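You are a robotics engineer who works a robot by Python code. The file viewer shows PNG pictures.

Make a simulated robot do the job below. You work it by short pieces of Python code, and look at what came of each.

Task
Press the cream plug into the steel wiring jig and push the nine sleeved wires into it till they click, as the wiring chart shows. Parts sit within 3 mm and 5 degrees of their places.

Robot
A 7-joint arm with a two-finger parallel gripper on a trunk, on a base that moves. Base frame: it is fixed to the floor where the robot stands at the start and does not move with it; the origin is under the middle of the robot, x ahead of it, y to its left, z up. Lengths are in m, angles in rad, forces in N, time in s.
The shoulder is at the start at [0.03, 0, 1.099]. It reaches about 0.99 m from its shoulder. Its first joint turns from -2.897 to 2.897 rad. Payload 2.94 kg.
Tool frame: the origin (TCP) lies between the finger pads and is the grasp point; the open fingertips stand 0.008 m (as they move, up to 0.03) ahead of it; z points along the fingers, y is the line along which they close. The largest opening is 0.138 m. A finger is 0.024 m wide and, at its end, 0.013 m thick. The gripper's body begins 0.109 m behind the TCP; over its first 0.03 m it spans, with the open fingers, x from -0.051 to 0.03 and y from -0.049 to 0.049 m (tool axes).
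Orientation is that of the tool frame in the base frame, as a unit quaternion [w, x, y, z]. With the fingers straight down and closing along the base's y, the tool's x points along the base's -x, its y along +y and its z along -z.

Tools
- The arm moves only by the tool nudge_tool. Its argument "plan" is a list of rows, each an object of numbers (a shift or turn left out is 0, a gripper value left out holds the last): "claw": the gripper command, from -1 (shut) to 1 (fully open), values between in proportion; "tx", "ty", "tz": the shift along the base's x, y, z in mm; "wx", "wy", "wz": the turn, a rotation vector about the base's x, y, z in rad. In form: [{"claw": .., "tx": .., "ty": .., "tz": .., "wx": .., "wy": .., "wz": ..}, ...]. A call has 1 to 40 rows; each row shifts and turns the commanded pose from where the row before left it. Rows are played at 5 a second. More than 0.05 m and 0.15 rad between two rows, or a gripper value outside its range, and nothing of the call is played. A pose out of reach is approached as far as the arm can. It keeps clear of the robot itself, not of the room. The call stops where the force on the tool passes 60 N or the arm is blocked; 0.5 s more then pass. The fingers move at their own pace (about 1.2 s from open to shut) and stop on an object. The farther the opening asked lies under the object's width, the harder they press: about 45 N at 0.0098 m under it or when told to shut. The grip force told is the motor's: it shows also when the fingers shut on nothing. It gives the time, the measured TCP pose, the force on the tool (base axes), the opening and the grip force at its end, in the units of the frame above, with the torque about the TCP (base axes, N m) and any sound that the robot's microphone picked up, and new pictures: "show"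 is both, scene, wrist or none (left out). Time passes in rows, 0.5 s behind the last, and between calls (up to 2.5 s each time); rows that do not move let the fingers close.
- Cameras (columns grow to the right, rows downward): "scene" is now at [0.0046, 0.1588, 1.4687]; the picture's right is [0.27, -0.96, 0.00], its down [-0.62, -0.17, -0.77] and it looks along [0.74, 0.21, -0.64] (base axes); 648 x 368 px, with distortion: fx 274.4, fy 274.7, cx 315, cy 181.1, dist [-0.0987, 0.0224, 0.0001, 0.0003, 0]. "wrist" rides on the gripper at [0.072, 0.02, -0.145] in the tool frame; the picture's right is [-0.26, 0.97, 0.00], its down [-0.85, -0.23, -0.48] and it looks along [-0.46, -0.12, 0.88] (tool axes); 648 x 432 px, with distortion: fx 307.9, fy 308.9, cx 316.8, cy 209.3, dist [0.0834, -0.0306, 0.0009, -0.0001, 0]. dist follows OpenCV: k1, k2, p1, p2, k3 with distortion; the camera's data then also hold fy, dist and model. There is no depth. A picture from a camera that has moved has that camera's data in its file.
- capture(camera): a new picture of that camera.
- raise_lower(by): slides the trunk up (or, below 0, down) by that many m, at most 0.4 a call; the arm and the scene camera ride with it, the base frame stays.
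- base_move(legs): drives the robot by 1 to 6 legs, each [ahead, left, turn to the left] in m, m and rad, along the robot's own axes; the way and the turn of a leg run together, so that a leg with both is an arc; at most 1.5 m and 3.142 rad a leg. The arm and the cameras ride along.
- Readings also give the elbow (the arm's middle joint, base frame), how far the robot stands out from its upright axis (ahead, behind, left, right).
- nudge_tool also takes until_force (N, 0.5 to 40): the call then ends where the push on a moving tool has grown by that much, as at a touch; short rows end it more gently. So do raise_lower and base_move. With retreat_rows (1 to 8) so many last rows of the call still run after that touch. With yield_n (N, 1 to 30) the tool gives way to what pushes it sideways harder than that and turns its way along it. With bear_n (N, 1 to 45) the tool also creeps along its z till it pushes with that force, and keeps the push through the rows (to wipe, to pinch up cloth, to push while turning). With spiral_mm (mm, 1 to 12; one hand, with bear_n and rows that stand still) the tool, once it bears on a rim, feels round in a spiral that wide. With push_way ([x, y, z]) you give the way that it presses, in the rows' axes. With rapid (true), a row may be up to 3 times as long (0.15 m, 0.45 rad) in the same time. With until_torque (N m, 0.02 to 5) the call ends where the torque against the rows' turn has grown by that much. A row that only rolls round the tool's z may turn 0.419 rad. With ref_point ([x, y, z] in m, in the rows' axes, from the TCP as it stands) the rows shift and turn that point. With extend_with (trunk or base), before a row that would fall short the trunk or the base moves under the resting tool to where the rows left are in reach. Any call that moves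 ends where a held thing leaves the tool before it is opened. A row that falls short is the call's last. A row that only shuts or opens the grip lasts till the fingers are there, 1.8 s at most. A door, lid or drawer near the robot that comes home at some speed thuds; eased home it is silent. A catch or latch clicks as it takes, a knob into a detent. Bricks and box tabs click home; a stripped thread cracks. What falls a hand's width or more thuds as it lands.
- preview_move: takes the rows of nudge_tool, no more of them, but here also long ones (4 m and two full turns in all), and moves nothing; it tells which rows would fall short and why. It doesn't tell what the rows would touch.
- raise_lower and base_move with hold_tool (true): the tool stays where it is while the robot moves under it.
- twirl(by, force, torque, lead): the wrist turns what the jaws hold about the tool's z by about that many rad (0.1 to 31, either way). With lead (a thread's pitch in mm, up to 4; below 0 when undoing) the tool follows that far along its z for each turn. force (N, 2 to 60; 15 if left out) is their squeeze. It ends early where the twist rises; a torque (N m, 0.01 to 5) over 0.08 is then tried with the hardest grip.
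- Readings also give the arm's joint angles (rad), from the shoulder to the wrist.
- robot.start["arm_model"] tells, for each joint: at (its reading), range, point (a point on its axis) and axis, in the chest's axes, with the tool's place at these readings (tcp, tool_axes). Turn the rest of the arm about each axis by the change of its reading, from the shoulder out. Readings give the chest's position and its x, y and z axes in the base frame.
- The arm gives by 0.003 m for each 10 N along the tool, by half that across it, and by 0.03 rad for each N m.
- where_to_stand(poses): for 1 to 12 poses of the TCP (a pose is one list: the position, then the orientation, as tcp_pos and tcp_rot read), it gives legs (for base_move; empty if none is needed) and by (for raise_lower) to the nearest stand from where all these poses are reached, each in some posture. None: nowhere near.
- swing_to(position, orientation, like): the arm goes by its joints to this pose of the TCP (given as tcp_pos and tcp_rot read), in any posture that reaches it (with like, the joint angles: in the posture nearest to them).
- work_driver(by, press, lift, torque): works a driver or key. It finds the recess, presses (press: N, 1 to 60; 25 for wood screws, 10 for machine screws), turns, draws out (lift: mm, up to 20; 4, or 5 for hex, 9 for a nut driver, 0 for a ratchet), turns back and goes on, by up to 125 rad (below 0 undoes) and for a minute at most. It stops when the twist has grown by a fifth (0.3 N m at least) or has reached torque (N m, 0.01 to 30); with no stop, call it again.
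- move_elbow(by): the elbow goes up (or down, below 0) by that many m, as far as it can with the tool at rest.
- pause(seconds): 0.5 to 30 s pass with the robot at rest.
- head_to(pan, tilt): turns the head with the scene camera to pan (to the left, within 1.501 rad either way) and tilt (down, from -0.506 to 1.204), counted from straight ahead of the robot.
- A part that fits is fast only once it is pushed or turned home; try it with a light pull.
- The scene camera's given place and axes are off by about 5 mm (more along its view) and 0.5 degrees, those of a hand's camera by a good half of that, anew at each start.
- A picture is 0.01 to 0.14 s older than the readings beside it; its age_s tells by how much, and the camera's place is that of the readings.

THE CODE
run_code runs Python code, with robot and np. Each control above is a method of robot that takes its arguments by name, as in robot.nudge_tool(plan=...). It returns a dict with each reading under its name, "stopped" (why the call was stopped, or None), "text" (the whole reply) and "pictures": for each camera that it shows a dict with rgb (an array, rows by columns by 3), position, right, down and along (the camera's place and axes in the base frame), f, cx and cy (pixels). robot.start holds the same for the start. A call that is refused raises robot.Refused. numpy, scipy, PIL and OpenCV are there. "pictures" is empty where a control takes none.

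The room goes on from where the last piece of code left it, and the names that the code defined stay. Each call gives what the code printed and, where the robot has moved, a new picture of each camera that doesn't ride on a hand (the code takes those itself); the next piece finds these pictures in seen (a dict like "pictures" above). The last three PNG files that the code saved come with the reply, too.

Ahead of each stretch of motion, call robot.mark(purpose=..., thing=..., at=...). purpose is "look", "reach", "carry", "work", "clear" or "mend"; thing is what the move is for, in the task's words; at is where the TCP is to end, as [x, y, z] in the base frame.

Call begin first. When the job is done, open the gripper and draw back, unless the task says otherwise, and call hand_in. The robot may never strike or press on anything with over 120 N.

Request:
begin()

```text
The code runs in /workdir/runs/start0.
t: 0.0
tcp_pos: [0.4124, 0.1546, 0.9906]
tcp_rot: [0.0, 0.0, 1.0, 0.0]
force: [-0.2, 0.1, 0.1]
ft_torque: [-0.04, -0.02, 0.0]
gripper_width: 0.1381
gripper_force: 0.1
joint angles: [-0.321, 0.216, 0.07, 1.993, -0.017, 0.932, 0.4]
elbow: [0.1344, 0.0356, 1.4434]
trunk travel left (down, up): [-0.319, 0.134]
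robot x, y, heading: [0.0005, 0.0033, -0.002]
stands out: [0.463, 0.283, 0.283, 0.283]
chest position: [0.0005, 0.0003, 1.0984]
chest axes: [[1.0, 0.0, 0.0], [0.0, 1.0, 0.0], [0.0, 0.0, 1.0]]
head pan, tilt: [0.274, 0.693]
at 0 s; pictures: scene
```

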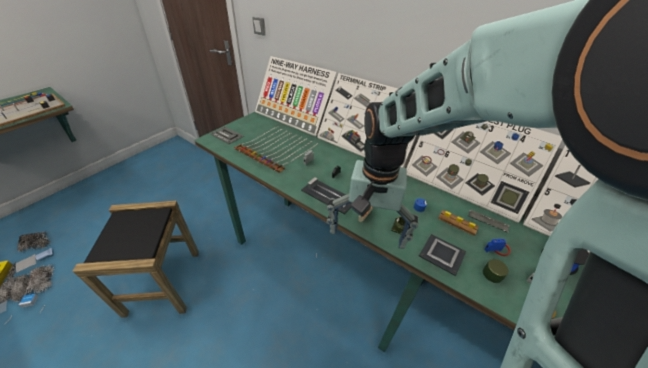

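```python
from PIL import Image
import cv2, json
print({k:v for k,v in robot.start.items() if k not in('pictures','text')})
s=robot.capture(camera='scene'); w=robot.capture(camera='wrist')
ps=s['pictures']['scene']; pw=w['pictures']['wrist']
print({k:v for k,v in ps.items() if k!='rgb'})
print({k:v for k,v in pw.items() if k!='rgb'})
def crop(p,box,sc,name):
    im=Image.fromarray(np.asarray(p['rgb']).astype(np.uint8)).crop(box)
    im=im.resize((int(im.width*sc),int(im.height*sc)),Image.BICUBIC); im.save(name)
crop(ps,(180,40,400,220),5,'a.png')
crop(pw,(0,0,648,432),2,'b.png')
```

```text
{'stopped': None, 't': 0.0, 'tcp_pos': [0.4124, 0.1546, 0.9906], 'tcp_rot': [0.0, 0.0, 1.0, 0.0], 'force': [-0.2, 0.1, 0.1], 'ft_torque': [-0.04, -0.02, 0.0], 'gripper_width': 0.1381, 'gripper_force': 0.1, 'joint angles': [-0.321, 0.216, 0.07, 1.993, -0.017, 0.932, 0.4], 'elbow': [0.1344, 0.0356, 1.4434], 'trunk travel left (down, up)': [-0.319, 0.134], 'robot x, y, heading': [0.0005, 0.0033, -0.002], 'stands out': [0.463, 0.283, 0.283, 0.283], 'chest position': [0.0005, 0.0003, 1.0984], 'chest axes': [[1.0, 0.0, 0.0], [0.0, 1.0, 0.0], [0.0, 0.0, 1.0]], 'head pan, tilt': [0.274, 0.693], 'arm_model': {'at': [-0.32114, 0.21642, 0.06964, 1.99352, -0.01815, 0.93201, 0.39985], 'range': [[-2.86234, 2.86234], [-1.46608, 2.05949], [-2.56563, 2.56563], [0.03491, 2.56563], [-2.86234, 2.86234], [-2.00713, 2.00713], [-3.00197, 3.00197]], 'point': [[0.03, 0.0, -0.14], [0.03, 0.0, 0.0], [0.052, 0.0073, 0.1055], [0.1342, 0.0372, 0.3443], [0.2361, 0.0796, 0.305], [0.4121, 0.1541, 0.1632], [0.4121, 0.1541, 0.0932]], 'axis': [[0.0, 0.0, -1.0], [-0.3157, 0.9489, 0.0], [0.2037, 0.0678, 0.9767], [-0.3794, 0.9251, 0.0149], [0.7396, 0.3129, -0.5959], [-0.3894, 0.9211, 0.0004], [0.0002, 0.0005, -1.0]], 'slides':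 [False, False, False, False, False, False, False], 'tcp': [0.4121, 0.1542, -0.1088], 'tool_axes': [[-1.0, 0.0, -0.0002], [0.0, 1.0, 0.0005], [0.0002, 0.0005, -1.0]]}}
{'position': array([0.0046, 0.1588, 1.4687]), 'right': array([ 0.2705, -0.9627,  0.    ]), 'down': array([-0.6154, -0.1729, -0.769 ]), 'along': array([ 0.7403,  0.2081, -0.6392]), 'f': 274.4, 'cx': 315.0, 'cy': 181.1, 'fy': 274.7, 'dist': array([-0.0987,  0.0224,  0.0001,  0.0003,  0.    ]), 'model': 'radial', 'age_s': 0.106}
{'position': array([0.3397, 0.1748, 1.1352]), 'right': array([0.2628, 0.9649, 0.    ]), 'down': array([ 0.8487, -0.2311,  0.4757]), 'along': array([ 0.4589, -0.125 , -0.8797]), 'f': 307.9, 'cx': 316.8, 'cy': 209.3, 'fy': 308.9, 'dist': array([ 0.0834, -0.0306,  0.0009, -0.0001,  0.    ]), 'model': 'radial', 'age_s': 0.11}
at 0 s; pictures: a.png, b.png
```

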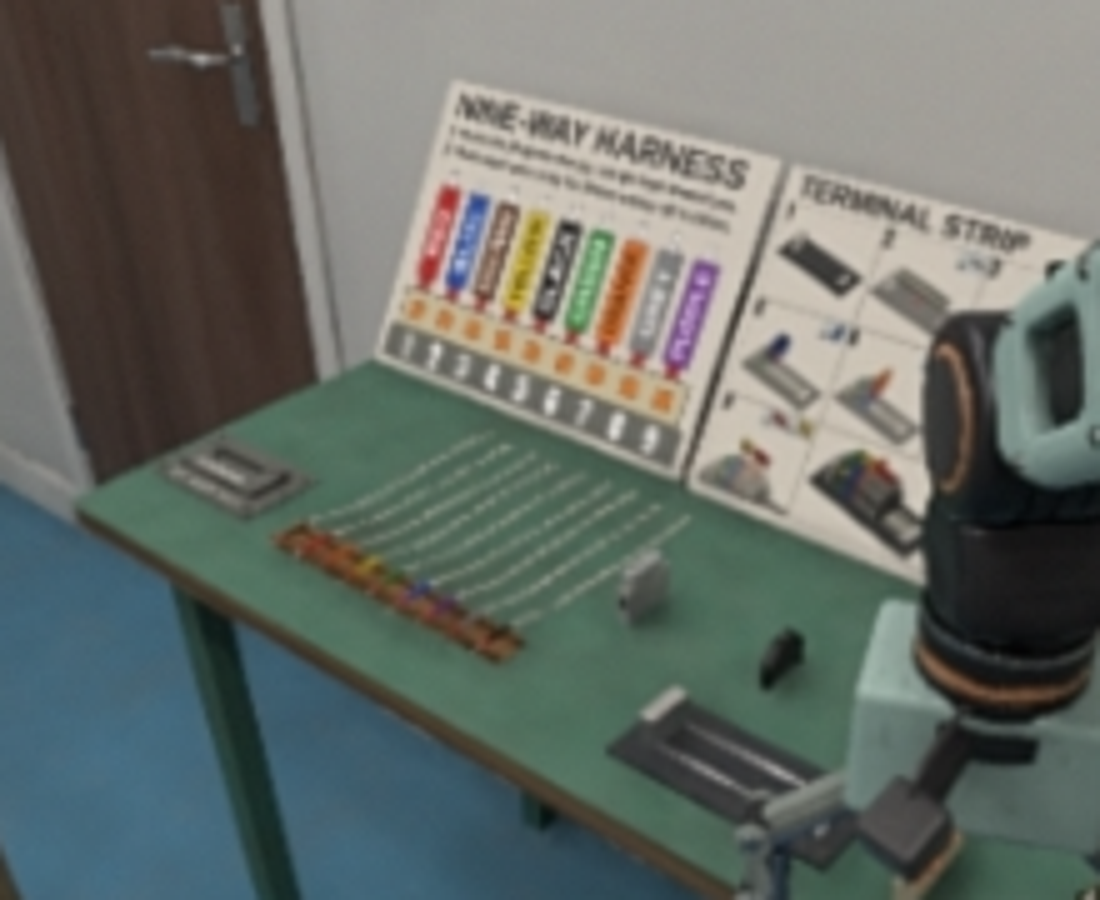

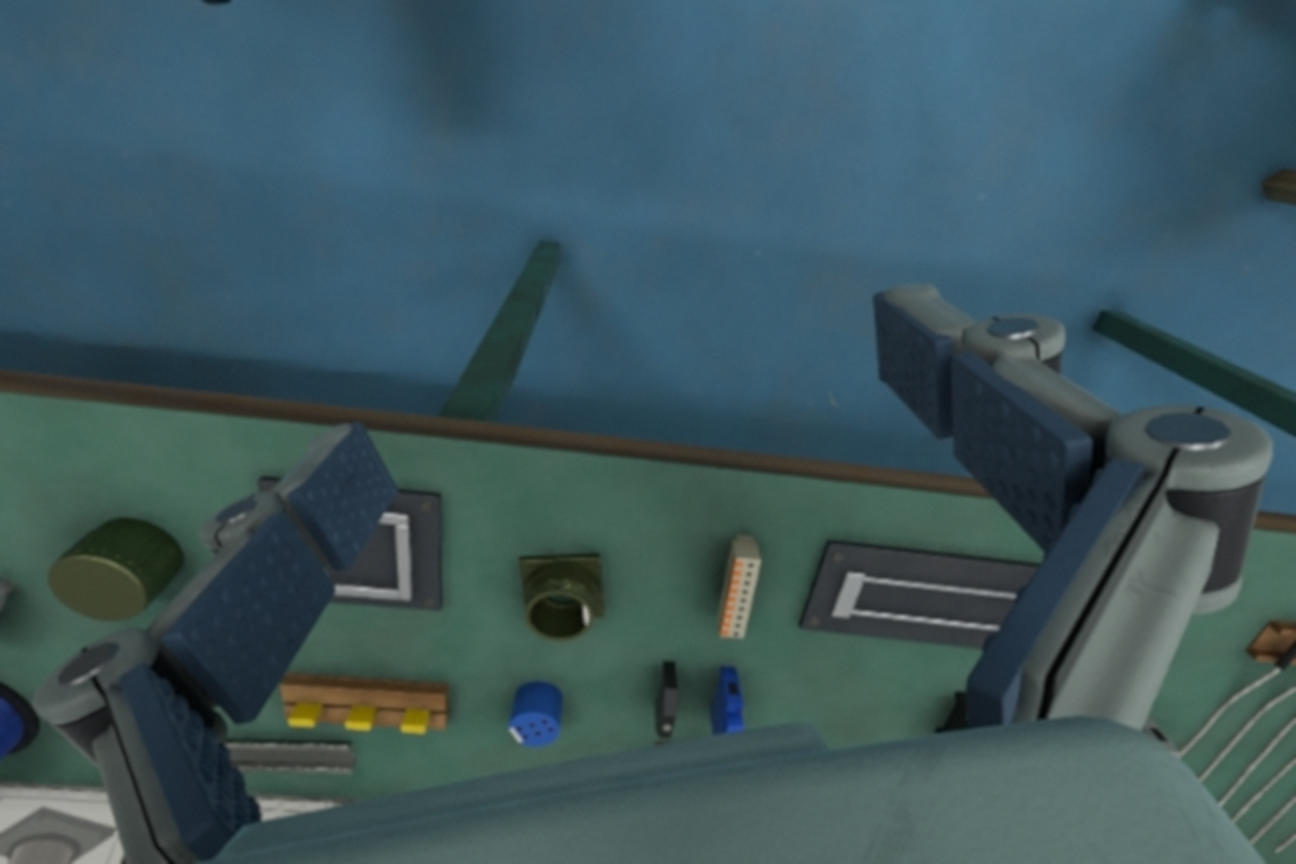

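```python
def K(p): return np.array([[p['f'],0,p['cx']],[0,p.get('fy',p['f']),p['cy']],[0,0,1.]])
def Rc(p): return np.array([p['right'],p['down'],p['along']]).T
def ray(p,uv):
    n=cv2.undistortPointsIter(np.array([[uv]],float),K(p),np.array(p['dist'],float),None,None,(3,100,1e-9))[0,0]
    d=Rc(p)@np.array([n[0],n[1],1.]); return np.array(p['position'],float),d/np.linalg.norm(d)
def onz(p,uv,z):
    o,d=ray(p,uv); return o+d*(z-o[2])/d[2]
def proj(p,X):
    X=np.atleast_2d(np.array(X,float)); Xc=(X-np.array(p['position']))@Rc(p)
    uv,_=cv2.projectPoints(Xc,np.zeros(3),np.zeros(3),K(p),np.array(p['dist'],float)); return uv[:,0]
def tri(obs):
    A=np.zeros((3,3));b=np.zeros(3)
    for p,uv in obs:
        o,d=ray(p,uv);M=np.eye(3)-np.outer(d,d);A+=M;b+=M@o
    X=np.linalg.solve(A,b); return X,[np.round(proj(p,X)[0]-uv,1) for p,uv in obs]
from PIL import ImageDraw
def crop(p,box,sc,name,grid=True,pts=None,gain=1.0,step=None):
    a=np.asarray(p['rgb']).astype(float)*gain
    im=Image.fromarray(np.clip(a,0,255).astype(np.uint8)).crop(box)
    im=im.resize((int(im.width*sc),int(im.height*sc)),Image.BICUBIC)
    d=ImageDraw.Draw(im)
    if grid:
        st=step or (10 if sc>=5 else (20 if sc>=3 else 50))
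        for u in range((box[0]//st+1)*st,box[2],st):
            x=(u-box[0]+.5)*sc; d.line([x,0,x,8],fill=(255,255,0)); d.text((x+2,8),str(u),fill=(255,255,0))
        for v in range((box[1]//st+1)*st,box[3],st):
            y=(v-box[1]+.5)*sc; d.line([0,y,8,y],fill=(255,255,0)); d.text((10,y-5),str(v),fill=(255,255,0))
    if pts is not None:
        for u,v in pts:
            x=(u-box[0]+.5)*sc;y=(v-box[1]+.5)*sc
            d.line([x-4,y,x+4,y],fill=(255,0,255));d.line([x,y-4,x,y+4],fill=(255,0,255))
    im.save(name)
np.set_printoptions(precision=4,suppress=True)
ps0,pw0=ps,pw
crop(ps,(290,140,560,320),4,'a.png')
crop(pw,(230,230,480,400),5,'b.png')
crop(ps,(245,45,345,145),10,'c.png')
```

```text
at 0 s; pictures: a.png, b.png, c.png
```

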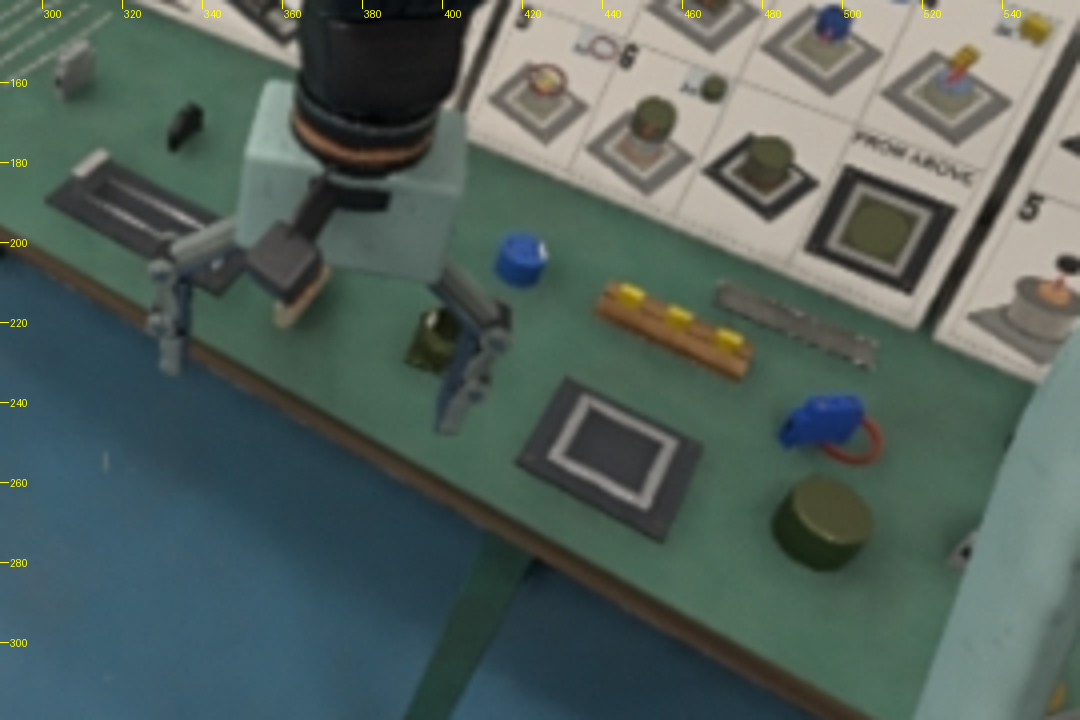

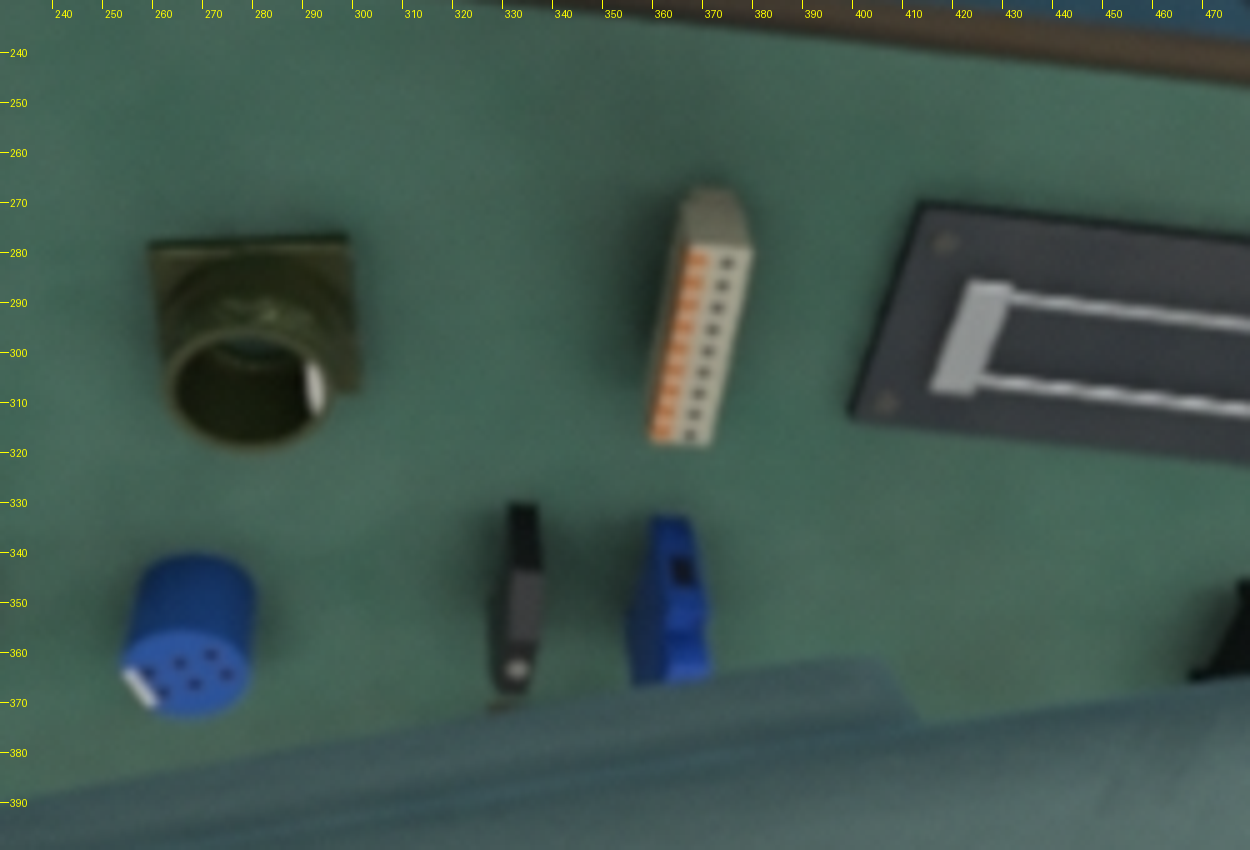

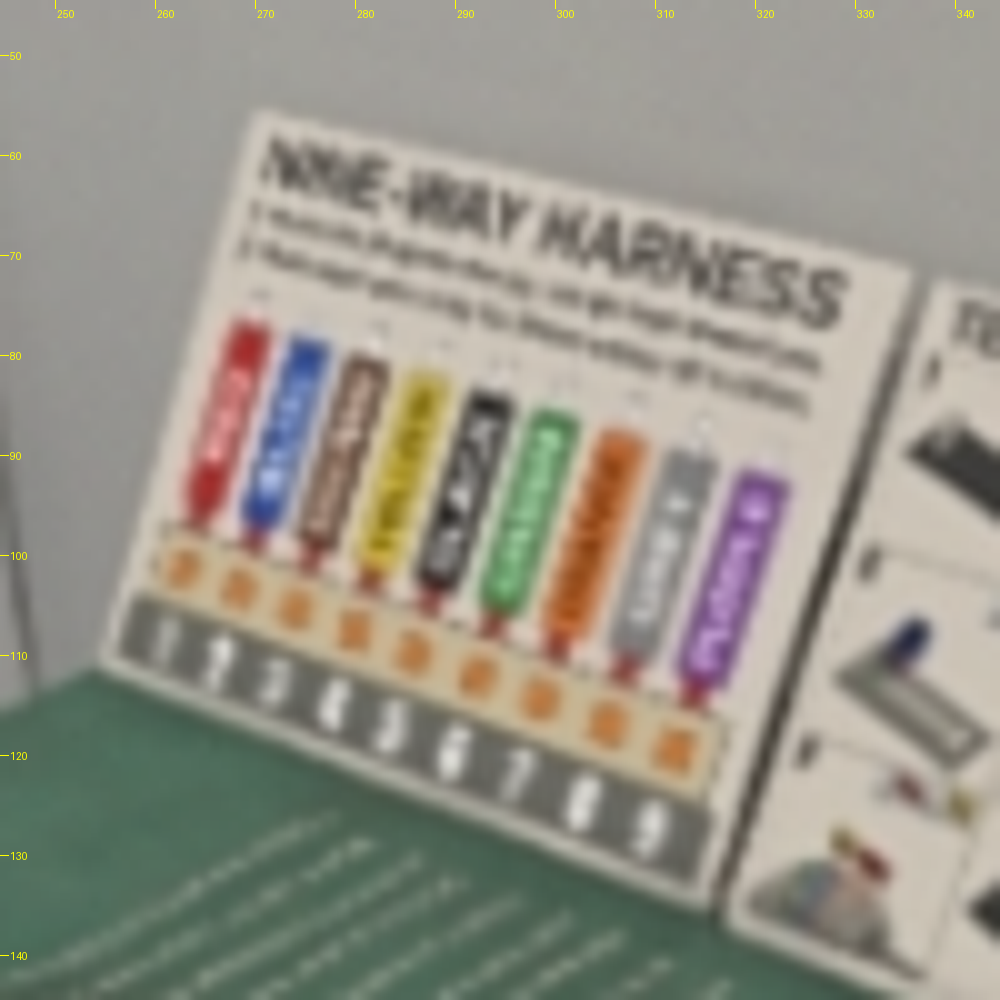

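```python
# dark square plate corners; olive cap; blue insert
for a,b in [((418.5,254.5),(220.5,246.5)),((431,233.5),(220.5,304)),((344.5,212.3),(413,270.5)),((419.7,202),(266.5,364.5)),((496.5,266.5),(48,293)),((391,228),(299,277.5))]:
    print(tri([(ps,a),(pw,b)]))
```

```text
(array([ 0.5289, -0.0037,  0.8104]), [array([-0.1,  0.1]), array([-0.1,  0.2])])
(array([ 0.6195, -0.0423,  0.8105]), [array([-0.,  0.]), array([-0.,  0.])])
(array([0.6619, 0.2357, 0.7812]), [array([0.6, 1.1]), array([2.7, 1.7])])
(array([0.7096, 0.0011, 0.85  ]), [array([0. , 0.3]), array([0.3, 0.6])])
(array([ 0.5156, -0.2054,  0.8438]), [array([ 0.1, -0.2]), array([ 0.1, -0.7])])
(array([0.5842, 0.0849, 0.8366]), [array([-0.3,  0.4]), array([-0.2,  1.1])])
at 0 s; pictures: none, as the robot has not moved
```

```python
Z=0.805
for n,uv in [('edgeL',(196,142)),('edge',(290,195)),('edge',(400,262)),('edge',(505,319)),('backL',(255,112)),('chartR',(316,136)),('jig',(227,134.5)),('rackL',(237,147)),('rackR',(281,170)),('wireendL',(277,126)),('wireendR',(318,144)),('grey',(307,163))]:
    print(n,onz(ps,uv,Z))
for n,uv in [('edge',(0,196)),('edge',(300,226)),('edge',(490,249)),('plugbase',(371,268))]:
    print(n,onz(pw,uv,Z))
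for zz in (0.825,0.835):
  for uv in [(367,279),(380,279),(359,318),(371.5,318.5)]: print(zz,onz(pw,uv,zz))
for n,uv in [('stool foot',(124,316)),('stool foot',(184,313)),('stool foot',(196,256)),('leg',(241,242)),('leg',(383,350))]:
    print(n,onz(ps,uv,0))
for uv in [(75,268),(162,262),(178,202),(110,207)]: print(onz(ps,uv,0.45))
crop(ps,(190,110,330,190),9,'a.png')
crop(ps,(0,0,648,368),2,'b.png')
```

```text
edgeL [0.898  0.9889 0.805 ]
edge [0.6745 0.4398 0.805 ]
edge [0.4938 0.0464 0.805 ]
edge [ 0.3892 -0.2187  0.805 ]
backL [1.257  0.8545 0.805 ]
chartR [1.0956 0.4605 0.805 ]
jig [0.9971 0.8797 0.805 ]
rackL [0.9092 0.7777 0.805 ]
rackR [0.8032 0.524  0.805 ]
wireendL [1.1383 0.6759 0.805 ]
wireendR [1.0297 0.4328 0.805 ]
grey [0.8763 0.438  0.805 ]
edge [ 0.4008 -0.2139  0.805 ]
edge [0.5293 0.1013 0.805 ]
edge [0.6254 0.3263 0.805 ]
plugbase [0.6178 0.1749 0.805 ]
0.825 [0.6172 0.1666 0.825 ]
0.825 [0.6215 0.1828 0.825 ]
0.825 [0.6826 0.1424 0.825 ]
0.825 [0.6879 0.159  0.825 ]
0.835 [0.6083 0.1668 0.835 ]
0.835 [0.6124 0.1825 0.835 ]
0.835 [0.6716 0.1434 0.835 ]
0.835 [0.6767 0.1595 0.835 ]
stool foot [0.3064 1.3345 0.    ]
stool foot [0.4287 1.0213 0.    ]
stool foot [0.7741 1.1702 0.    ]
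leg [0.9605 0.9407 0.    ]
leg [ 0.5432 -0.0379  0.    ]
[0.3122 1.3572 0.45  ]
[0.4645 0.9899 0.45  ]
[0.8113 1.1608 0.45  ]
[0.6668 1.5128 0.45  ]
at 0 s; pictures: a.png, b.png
```

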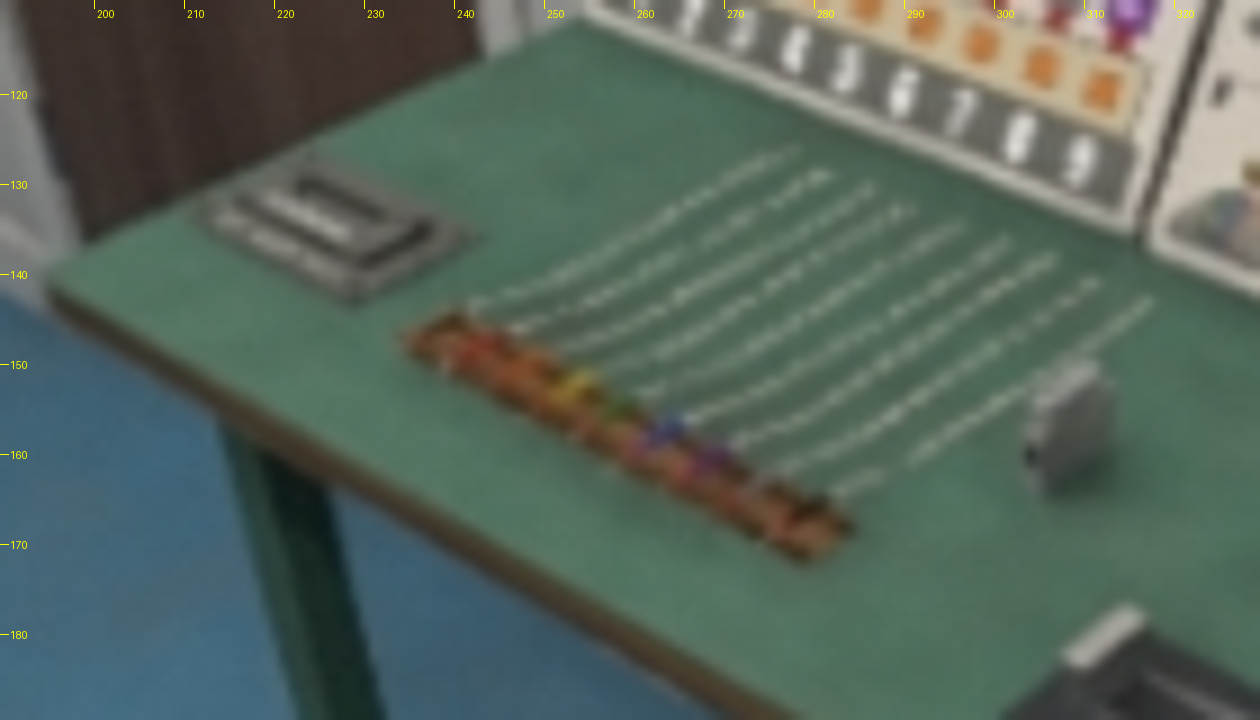

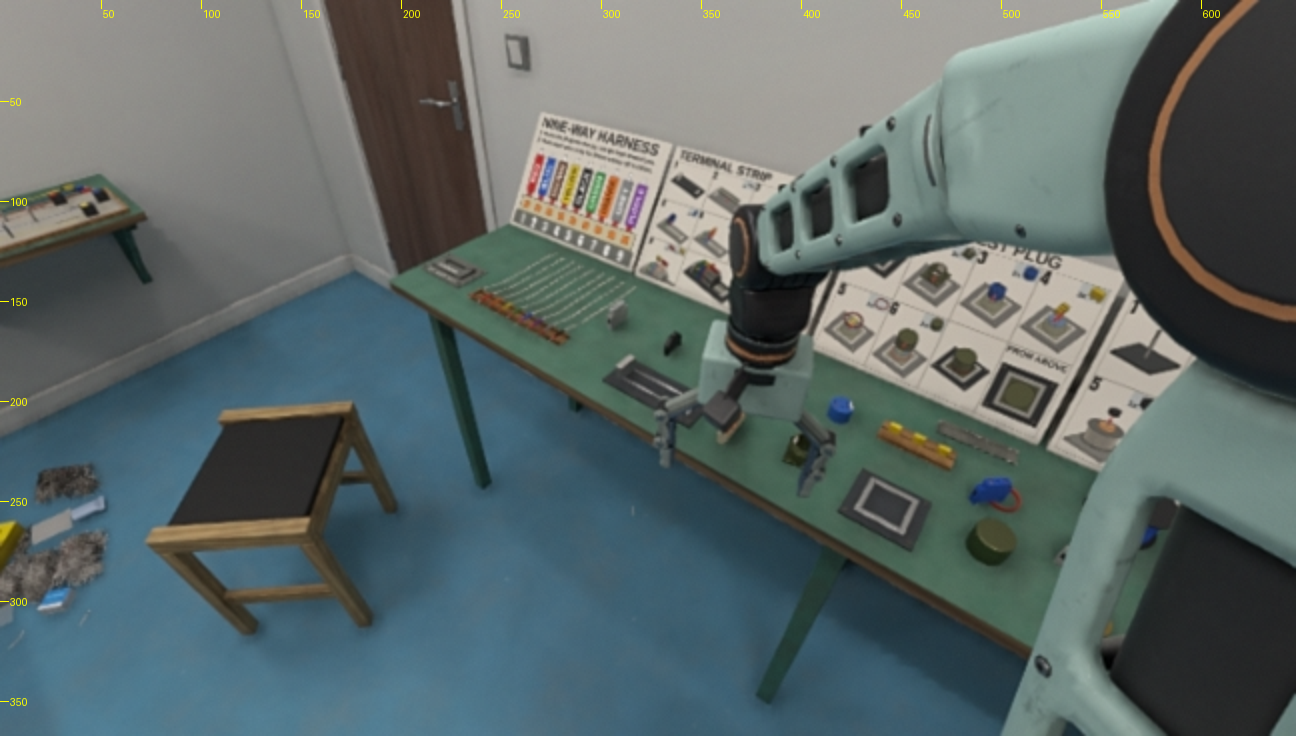

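```python
from scipy.spatial.transform import Rotation as Ro
from scipy.optimize import least_squares
def q2R(q): return Ro.from_quat([q[1],q[2],q[3],q[0]]).as_matrix()
def R2q(R):
    q=Ro.from_matrix(R).as_quat(); return [float(q[3]),float(q[0]),float(q[1]),float(q[2])]
def Rz(a): return Ro.from_rotvec([0,0,a]).as_matrix()
def Ry(a): return Ro.from_rotvec([0,a,0]).as_matrix()
R0=np.diag([-1.,1,-1])
def Rtool(yaw,tilt=0):
    # tilt>0: fingers point ahead (along yaw) and down
    return Rz(yaw)@Ry(-tilt)@R0
def claw(wd): return float(np.clip(2*wd/0.138-1,-1,1))
S={'p':np.array(robot.start['tcp_pos']),'R':q2R(robot.start['tcp_rot']),'last':robot.start}
def rep(r):
    print({k:r.get(k) for k in('stopped','t','tcp_pos','tcp_rot','force','ft_torque','gripper_width','gripper_force','joint angles')})
    ex={k:v for k,v in r.items() if k not in robot.start and k!='text'}
    if ex: print(ex)
def rows_for(poses,p=None,R=None):
    p=S['p'].copy() if p is None else p; R=S['R'].copy() if R is None else R; rows=[]
    for P in poses:
        p1,R1=np.array(P[0],float),P[1]
        d=(p1-p)*1000; w=Ro.from_matrix(R1@R.T).as_rotvec()
        row=dict(tx=float(d[0]),ty=float(d[1]),tz=float(d[2]),wx=float(w[0]),wy=float(w[1]),wz=float(w[2]))
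        if len(P)>2 and P[2] is not None: row['claw']=float(P[2])
        rows.append(row); p,R=p1,R1
    return rows
def seg(p0,R0_,p1,R1,c=None,step=0.035,astep=0.12,n=None,ease=False):
    p0=np.array(p0,float);p1=np.array(p1,float)
    w=Ro.from_matrix(R1@R0_.T).as_rotvec()
    n=n or max(1,int(np.ceil(max(np.linalg.norm(p1-p0)/step,np.linalg.norm(w)/astep))))
    out=[]
    for i in range(1,n+1):
        t=i/n
        out.append((p0+(p1-p0)*t,Ro.from_rotvec(w*t).as_matrix()@R0_,c))
    return out
def play(poses,quiet=False,**kw):
    r=robot.nudge_tool(plan=rows_for(poses),**kw)
    if r['stopped'] or 'bear_n' in kw or 'yield_n' in kw:
        S['p']=np.array(r['tcp_pos']);S['R']=q2R(r['tcp_rot'])
    else: S['p']=np.array(poses[-1][0],float);S['R']=poses[-1][1]
    S['last']=r
    if not quiet: rep(r)
    return r
def go(p1,R1=None,c=None,step=0.035,astep=0.12,n=None,**kw):
    return play(seg(S['p'],S['R'],p1,S['R'] if R1 is None else R1,c,step,astep,n),**kw)
def snap(cam='wrist',n=4):
    ims=[]
    for i in range(n):
        r=robot.capture(camera=cam); p=r['pictures'][cam]; ims.append(np.asarray(p['rgb']).astype(float))
    p=dict(p); p['rgb']=np.mean(ims,0)
    L=r if 'tcp_pos' in r else S['last']
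    p['tp']=np.array(L['tcp_pos']); p['tR']=q2R(L['tcp_rot']); p['w']=L['gripper_width']; p['t']=r.get('t')
    return p
tgt=[0.643,0.163,0.905]
robot.mark(purpose='reach',thing='cream plug',at=[0.643,0.163,0.85])
r=go(tgt,Rtool(-0.35),claw(0.045))
print(r['text'])
pw1=snap(); print(pw1['t'])
crop(pw1,(0,0,648,432),2,'a.png')
```

```text
{'stopped': None, 't': 2.1, 'tcp_pos': [0.6411, 0.1614, 0.9055], 'tcp_rot': [-0.002, 0.173, 0.985, 0.001], 'force': [0.0, 0.8, -0.4], 'ft_torque': [0.03, -0.02, 0.02], 'gripper_width': 0.0441, 'gripper_force': 0.1, 'joint angles': [-0.271, 0.901, -0.024, 1.114, 0.024, 1.131, 0.592]}
{"joints allow a turn about the tool's z of": [2.793, -4.014]}
t: 2.1
tcp_pos: [0.6411, 0.1614, 0.9055]
tcp_rot: [-0.002, 0.173, 0.985, 0.001]
force: [0.0, 0.8, -0.4]
ft_torque: [0.03, -0.02, 0.02]
gripper_width: 0.0441
gripper_force: 0.1
joint angles: [-0.271, 0.901, -0.024, 1.114, 0.024, 1.131, 0.592]
elbow: [0.3198, 0.078, 1.2952]
joints allow a turn about the tool's z of: [2.793, -4.014]
trunk travel left (down, up): [-0.319, 0.134]
robot x, y, heading: [0.0005, 0.0033, -0.002]
stands out: [0.696, 0.283, 0.283, 0.283]
chest position: [0.0003, 0.0002, 1.0985]
chest axes: [[1.0, 0.0, 0.0003], [0.0, 1.0, 0.0001], [-0.0003, -0.0001, 1.0]]
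head pan, tilt: [0.274, 0.693]
None
at 2 s; pictures: scene, a.png
```

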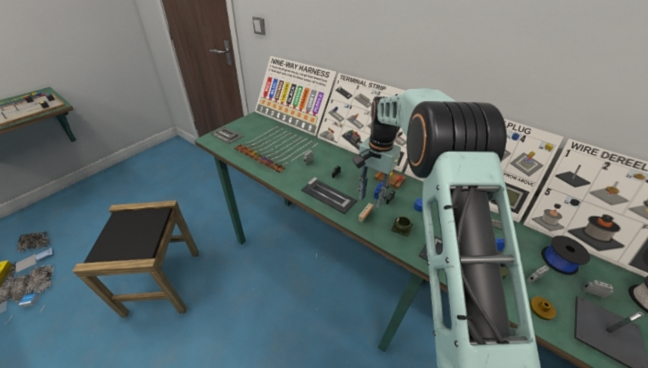

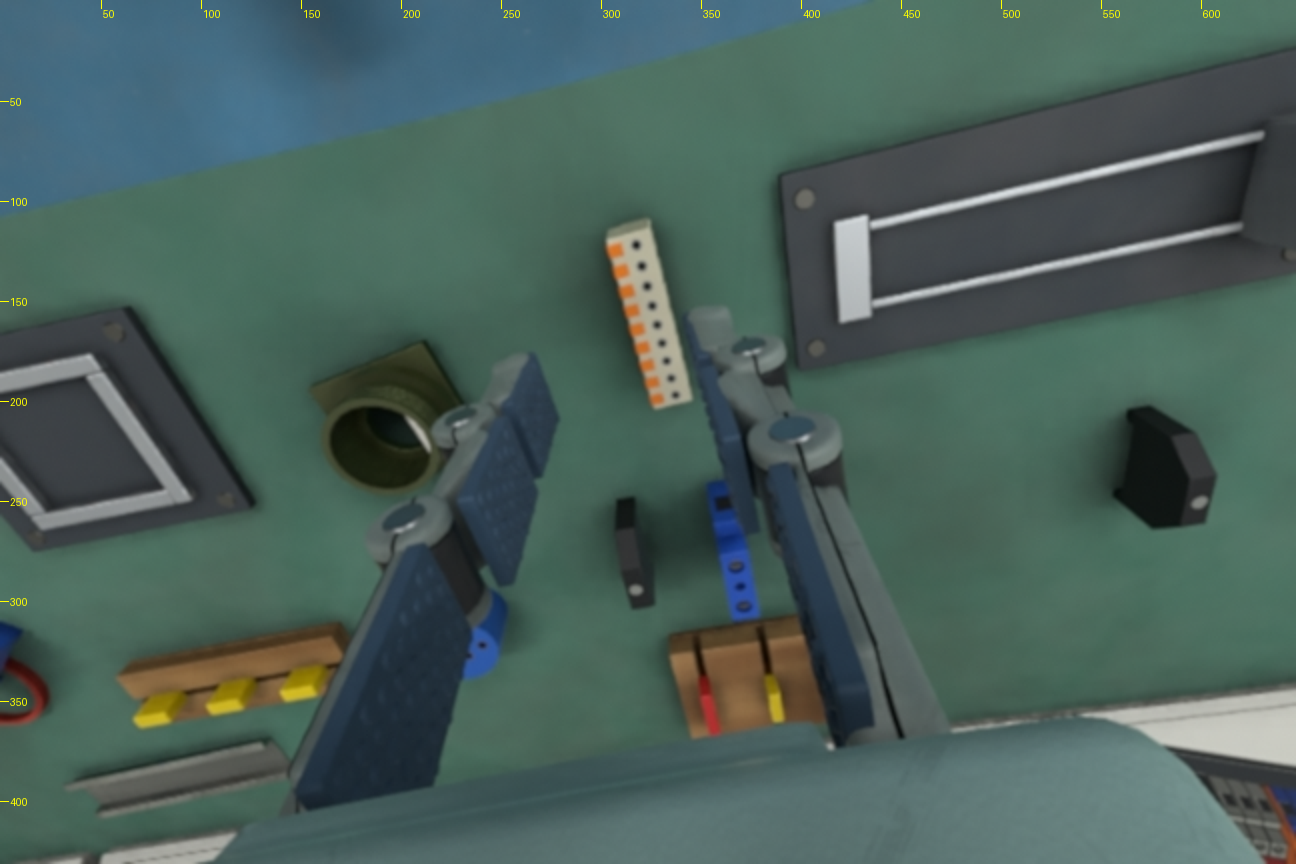

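```python
r=robot.capture(camera='wrist'); print({k:v for k,v in r.items() if k!='pictures'})
print({k:v for k,v in pw1.items() if k!='rgb'})
ps1=snap('scene')
crop(pw1,(235,95,395,245),7,'a.png')
crop(ps1,(345,170,415,240),14,'b.png')
def blob(p,uv,rad=3,dark=True,ch=None,it=4):
    g=np.asarray(p['rgb']).astype(float); g=g.mean(2) if ch is None else g@np.array(ch,float)
    c=np.array(uv,float)
    for i in range(it):
        xs=np.arange(-rad,rad+.01,.25); X,Y=np.meshgrid(xs,xs)
        v=cv2.remap(g.astype(np.float32),(X+c[0]).astype(np.float32),(Y+c[1]).astype(np.float32),cv2.INTER_CUBIC)
        m=X**2+Y**2<=rad**2
        if dark: v=-v
        th=(v[m].max()+np.percentile(v[m],20))/2
        wv=np.clip(v-th,0,None)*m
        c=c+np.array([(wv*X).sum(),(wv*Y).sum()])/wv.sum()
    return c
h1=[blob(pw1,(x/2-.5,y/2-.5),4) for x,y in [(636,244),(641,266),(647,286),(652,306),(657,325),(662,343),(667,361),(671,378),(675,395)]]
h0=[blob(pw0,(230+x/5-.5,230+y/5-.5),2) for x,y in [(727,263),(722,286),(717,308),(712,330),(707,352),(703,373),(698,394),(694,415),(690,435)]]
H=[]
for a,b in zip(h0,h1):
    X,e=tri([(pw0,a),(pw1,b)]);H.append(X);print(X,e)
H=np.array(H);print(np.linalg.norm(np.diff(H,axis=0),axis=1))
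for a,b in [((418.5,278),(402,99)),((406.5,310),(408,174))]:
    print(tri([(pw0,blob(pw0,a,4,False,[1,0,-1])),(pw1,blob(pw1,b,7,False,[1,0,-1]))]))
```

```text
{'stopped': None, 'text': 'taken', 'taken': ''}
{'position': array([0.581 , 0.2045, 1.0504]), 'right': array([0.5758, 0.8175, 0.0009]), 'down': array([ 0.7206, -0.5081,  0.4718]), 'along': array([ 0.3862, -0.271 , -0.8817]), 'f': 307.9, 'cx': 316.8, 'cy': 209.3, 'fy': 308.9, 'dist': array([ 0.0834, -0.0306,  0.0009, -0.0001,  0.    ]), 'model': 'radial', 'age_s': 0.082, 'tp': array([0.6411, 0.1614, 0.9055]), 'tR': array([[-0.9401,  0.3408, -0.0036],
       [ 0.3408,  0.9401,  0.0027],
       [ 0.0043,  0.0013, -1.    ]]), 'w': 0.0441, 't': None}
[0.6217 0.1762 0.8284] [array([ 0.5, -0.3]), array([-0.7,  0.8])]
[0.6289 0.1736 0.8283] [array([ 0.5, -0.3]), array([-0.7,  0.7])]
[0.6361 0.171  0.8281] [array([ 0.5, -0.3]), array([-0.7,  0.7])]
[0.6432 0.1684 0.8282] [array([ 0.5, -0.3]), array([-0.6,  0.7])]
[0.6504 0.1657 0.828 ] [array([ 0.5, -0.3]), array([-0.6,  0.7])]
[0.6576 0.1632 0.828 ] [array([ 0.4, -0.3]), array([-0.6,  0.7])]
[0.6647 0.1605 0.8281] [array([ 0.4, -0.3]), array([-0.6,  0.7])]
[0.6719 0.1579 0.828 ] [array([ 0.4, -0.3]), array([-0.6,  0.7])]
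[0.676  0.1556 0.8361] [array([ 1.4, -0.9]), array([-1.8,  2.1])]
[0.0076 0.0076 0.0076 0.0077 0.0076 0.0076 0.0077 0.0093]
(array([0.6478, 0.2337, 0.8083]), [array([ 0.7, -0.2]), array([-1.1,  0.9])])
(array([0.7034, 0.2108, 0.8077]), [array([ 0.5, -0.2]), array([-0.7,  0.5])])
at 2 s; pictures: a.png, b.png
```

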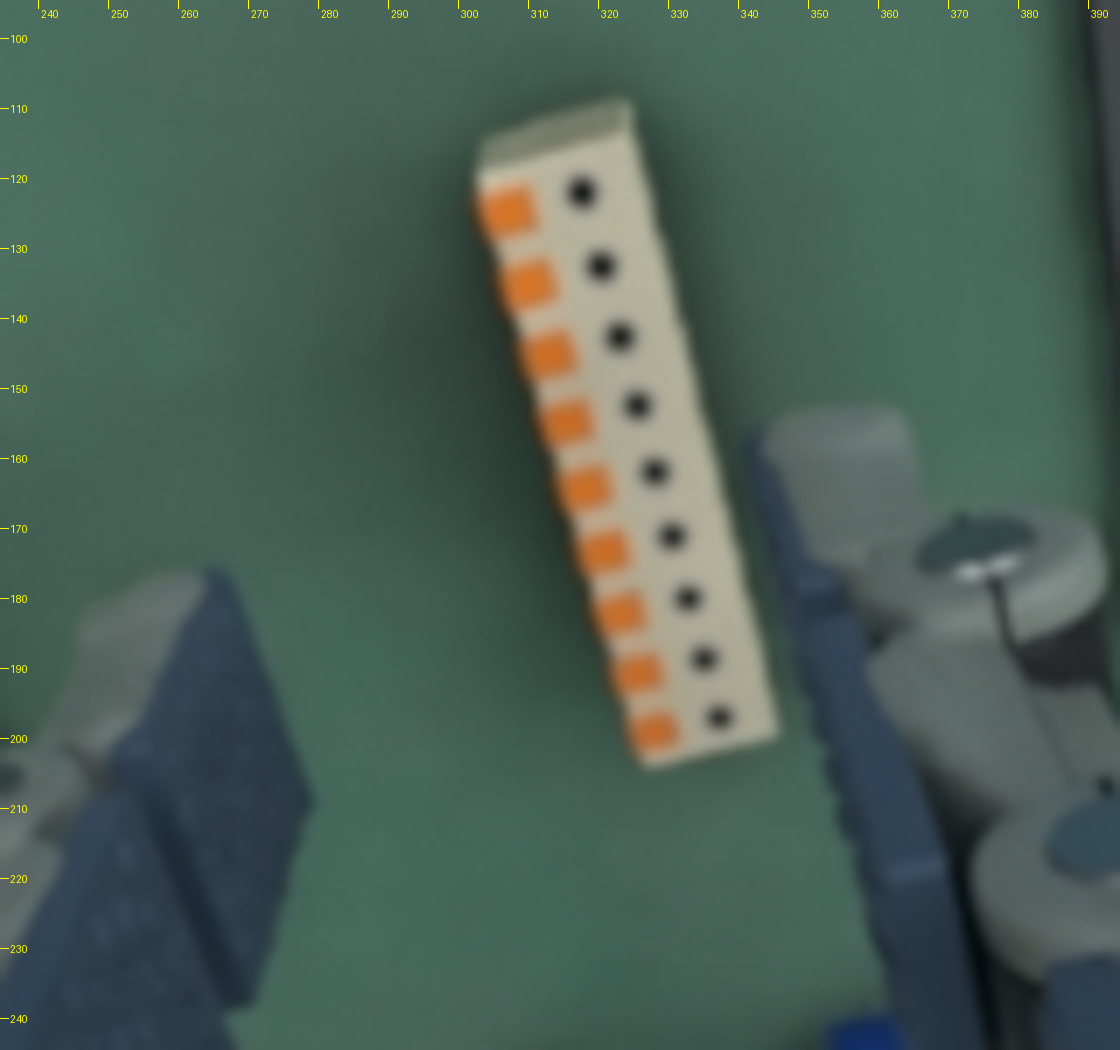

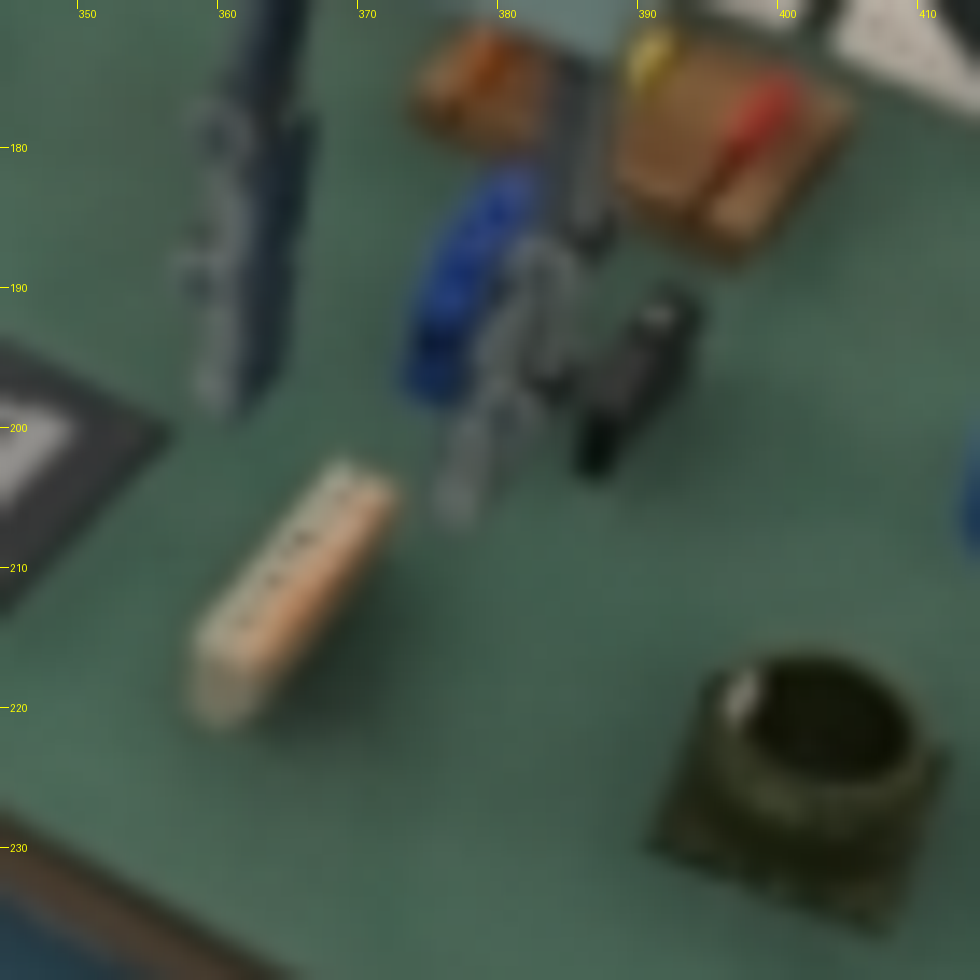

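```python
def toolray(p,uv):
    o,d=ray(p,uv); return p['tR'].T@(o-p['tp']),p['tR'].T@d
def on_tool(p,uv,ax,val):
    o,d=toolray(p,uv); return o+d*(val-o[ax])/d[ax]
print(toolray(pw1,(0,0))[0])
print(on_tool(pw1,(266,175.5),1,-0.022),on_tool(pw1,(279.5,209),1,-0.022))
print(on_tool(pw1,(266,175.5),0,0.012),on_tool(pw1,(279.5,209),0,-0.012),on_tool(pw1,(341.5,156),0,0.012))
for z in (0.02,0.025,0.03):
    print(z,on_tool(pw1,(266,175.5),2,z),on_tool(pw1,(279.5,209),2,z),on_tool(pw1,(341.5,156),2,z))
pw0['tp']=np.array(robot.start['tcp_pos']);pw0['tR']=q2R(robot.start['tcp_rot'])
for z in (0.005,0.008,0.012):
    print(z,on_tool(pw0,(180,211.5),2,z),on_tool(pw0,(198.5,245),2,z),on_tool(pw0,(436.5,147),2,z),on_tool(pw0,(439,187),2,z))
C=np.array([onz(pw1,uv,0.828) for uv in [(302.5,118.7),(324.7,113.3),(345.8,199.5),(326.3,204.2)]])
print(C,C.mean(0),np.linalg.norm(C[0]-C[1]),np.linalg.norm(C[1]-C[2]))
print(np.arctan2(*(H[7]-H[0])[[1,0]]))
for z in (0.8,0.805,0.81,0.815): print(onz(pw1,(324.5,108.6),z),onz(pw0,(376,267),z),onz(pw0,(367.5,267),z))
crop(pw0,(345,255,395,325),14,'a.png',gain=1.3)
```

```text
[ 0.0718  0.0202 -0.1446]
[ 0.0188 -0.022   0.0081] [-0.003  -0.022   0.0098]
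[ 0.012  -0.0274  0.0277] [-0.012  -0.0271  0.0284] [0.012  0.0189 0.0275]
0.02 [ 0.0147 -0.0253  0.02  ] [-0.008  -0.0248  0.02  ] [0.0146 0.019  0.02  ]
0.025 [ 0.013  -0.0267  0.025 ] [-0.0104 -0.0262  0.025 ] [0.0129 0.0189 0.025 ]
0.03 [ 0.0112 -0.0281  0.03  ] [-0.0128 -0.0275  0.03  ] [0.0111 0.0189 0.03  ]
0.005 [ 0.013  -0.0735  0.005 ] [-0.0099 -0.0736  0.005 ] [0.0127 0.0649 0.005 ] [-0.0094  0.0644  0.005 ]
0.008 [ 0.0118 -0.0754  0.008 ] [-0.0116 -0.0755  0.008 ] [0.0115 0.0658 0.008 ] [-0.011   0.0653  0.008 ]
0.012 [ 0.0102 -0.0779  0.012 ] [-0.0138 -0.078   0.012 ] [0.0099 0.067  0.012 ] [-0.0132  0.0664  0.012 ]
[[0.6136 0.1695 0.828 ]
 [0.6196 0.1843 0.828 ]
 [0.6846 0.1604 0.828 ]
 [0.679  0.1451 0.828 ]] [0.6492 0.1648 0.828 ] 0.016003353712044456 0.06920961510008945
-0.3496945416341077
[0.6215 0.1836 0.8   ] [0.6221 0.1818 0.8   ] [0.6191 0.1706 0.8   ]
[0.6207 0.184  0.805 ] [0.6178 0.1817 0.805 ] [0.6149 0.1707 0.805 ]
[0.6199 0.1844 0.81  ] [0.6136 0.1816 0.81  ] [0.6108 0.1707 0.81  ]
[0.6191 0.1849 0.815 ] [0.6094 0.1815 0.815 ] [0.6066 0.1708 0.815 ]
at 2 s; pictures: a.png
```

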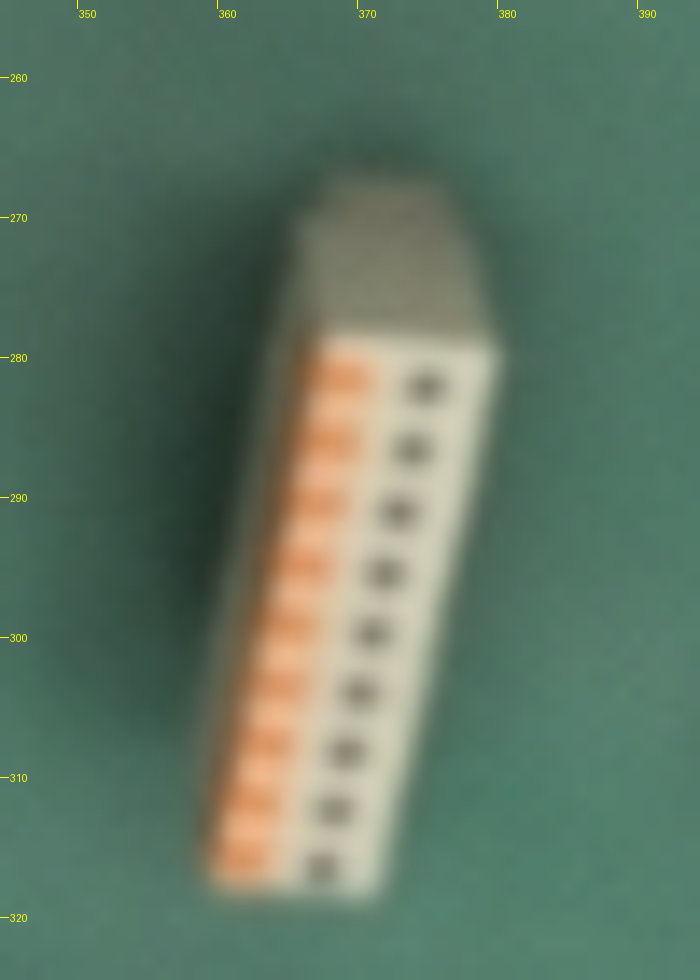

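```python
CAL=np.zeros(6)  # camera-frame translation, rotation
def cor(p,cal=None):
    cal=CAL if cal is None else cal
    q=dict(p); R=Rc(p); U,_,Vt=np.linalg.svd(R); R=U@Vt
    q['position']=np.array(p['position'])+R@cal[:3]
    R2=R@Ro.from_rotvec(cal[3:]).as_matrix(); q['right'],q['down'],q['along']=R2.T
    return q
tracks=[[(pw0,a),(pw1,b)] for a,b in zip(h0[:8:3],h1[:8:3])]
for a,b in [((418.5,278),(402,99)),((406.5,310),(408,174)),((213,253),(56,165)),((214.5,300),(112,250))]:
    tracks.append([(pw0,blob(pw0,a,4,False,[1,0,-1])),(pw1,blob(pw1,b,7,False,[1,0,-1]))])
fobs=[(pw0,(180,211.5),(0.012,-0.069,0.008)),(pw0,(198.5,245),(-0.012,-0.069,0.008)),(pw0,(436.5,147),(0.012,0.069,0.008)),(pw0,(439,187),(-0.012,0.069,0.008)),
      (pw1,(266,175.5),(0.012,-0.022,0.028)),(pw1,(279.5,209),(-0.012,-0.022,0.028)),(pw1,(341.5,156),(0.012,0.022,0.028))]
def resid(c):
    r=list(c[:3]/0.003)+list(c[3:]/0.005)
    for t in tracks:
        ob=[(cor(p,c),uv) for p,uv in t]; X,_=tri(ob)
        for p,uv in ob: r+=list((proj(p,X)[0]-uv)/0.5)
    for p,uv,X in fobs: r+=list((proj(cor(p,c),p['tp']+p['tR']@np.array(X))[0]-uv)/1.5)
    return np.array(r)
so=least_squares(resid,CAL,x_scale=1e-3); CAL=so.x; print(CAL,np.round(so.fun,1))
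print(pw1['tR'].T@Rc(pw1)@CAL[:3])
for t in tracks: print(tri([(cor(p),uv) for p,uv in t]))
C=np.array([onz(cor(pw1),uv,0.827) for uv in [(302.5,118.7),(324.7,113.3),(345.8,199.5),(326.3,204.2)]]);print(C.mean(0))
```

```text
[ 0.0037 -0.0012  0.0025 -0.0002  0.0037 -0.0002] [ 1.2 -0.4  0.8 -0.   0.7 -0.  -0.1  0.   0.1 -0.1 -0.1  0.   0.1 -0.1
 -0.1  0.   0.1 -0.1  0.3 -0.  -0.4  0.3 -0.1  0.   0.2 -0.2  0.1 -0.1
 -0.1  0.1  0.  -0.  -0.   0.1  0.2 -0.5  0.8  0.5 -0.2 -0.7  0.5  1.3
  0.4 -0.6  0.1  0.2 -1.4 -0.2]
[-0.0011  0.0036  0.0028]
(array([0.6245, 0.1805, 0.8248]), [array([-0.,  0.]), array([ 0., -0.])])
(array([0.646 , 0.1727, 0.8247]), [array([-0.,  0.]), array([ 0. , -0.1])])
(array([0.6675, 0.1648, 0.8247]), [array([-0.,  0.]), array([ 0.1, -0.1])])
(array([0.6509, 0.2384, 0.8042]), [array([ 0.1, -0. ]), array([-0.2,  0.2])])
(array([0.7067, 0.2155, 0.8038]), [array([-0.1,  0. ]), array([ 0.1, -0.1])])
(array([ 0.5382, -0.0133,  0.8045]), [array([ 0., -0.]), array([-0. ,  0.1])])
(array([ 0.6156, -0.0454,  0.8048]), [array([ 0., -0.]), array([-0.,  0.])])
[0.6514 0.1688 0.827 ]
at 2 s; pictures: none, as the robot has not moved
```

```python
g=[0.652,0.1686,0.8435]
robot.mark(purpose='reach',thing='cream plug',at=g)
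R=Rtool(-0.35)
r=play(seg(S['p'],S['R'],[0.652,0.1686,0.87],R,n=2)+seg([0.652,0.1686,0.87],R,g,R,n=2))
pw2=snap()
crop(pw2,(200,100,440,300),5,'a.png')
```

```text
{'stopped': None, 't': 3.4, 'tcp_pos': [0.6504, 0.168, 0.8441], 'tcp_rot': [-0.001, 0.173, 0.985, 0.002], 'force': [-0.3, -0.2, 0.7], 'ft_torque': [-0.01, 0.03, 0.02], 'gripper_width': 0.0441, 'gripper_force': 0.0, 'joint angles': [-0.276, 1.011, -0.023, 1.086, 0.026, 1.044, 0.597]}
{"joints allow a turn about the tool's z of": [2.793, -4.014]}
at 3 s; pictures: scene, a.png
```

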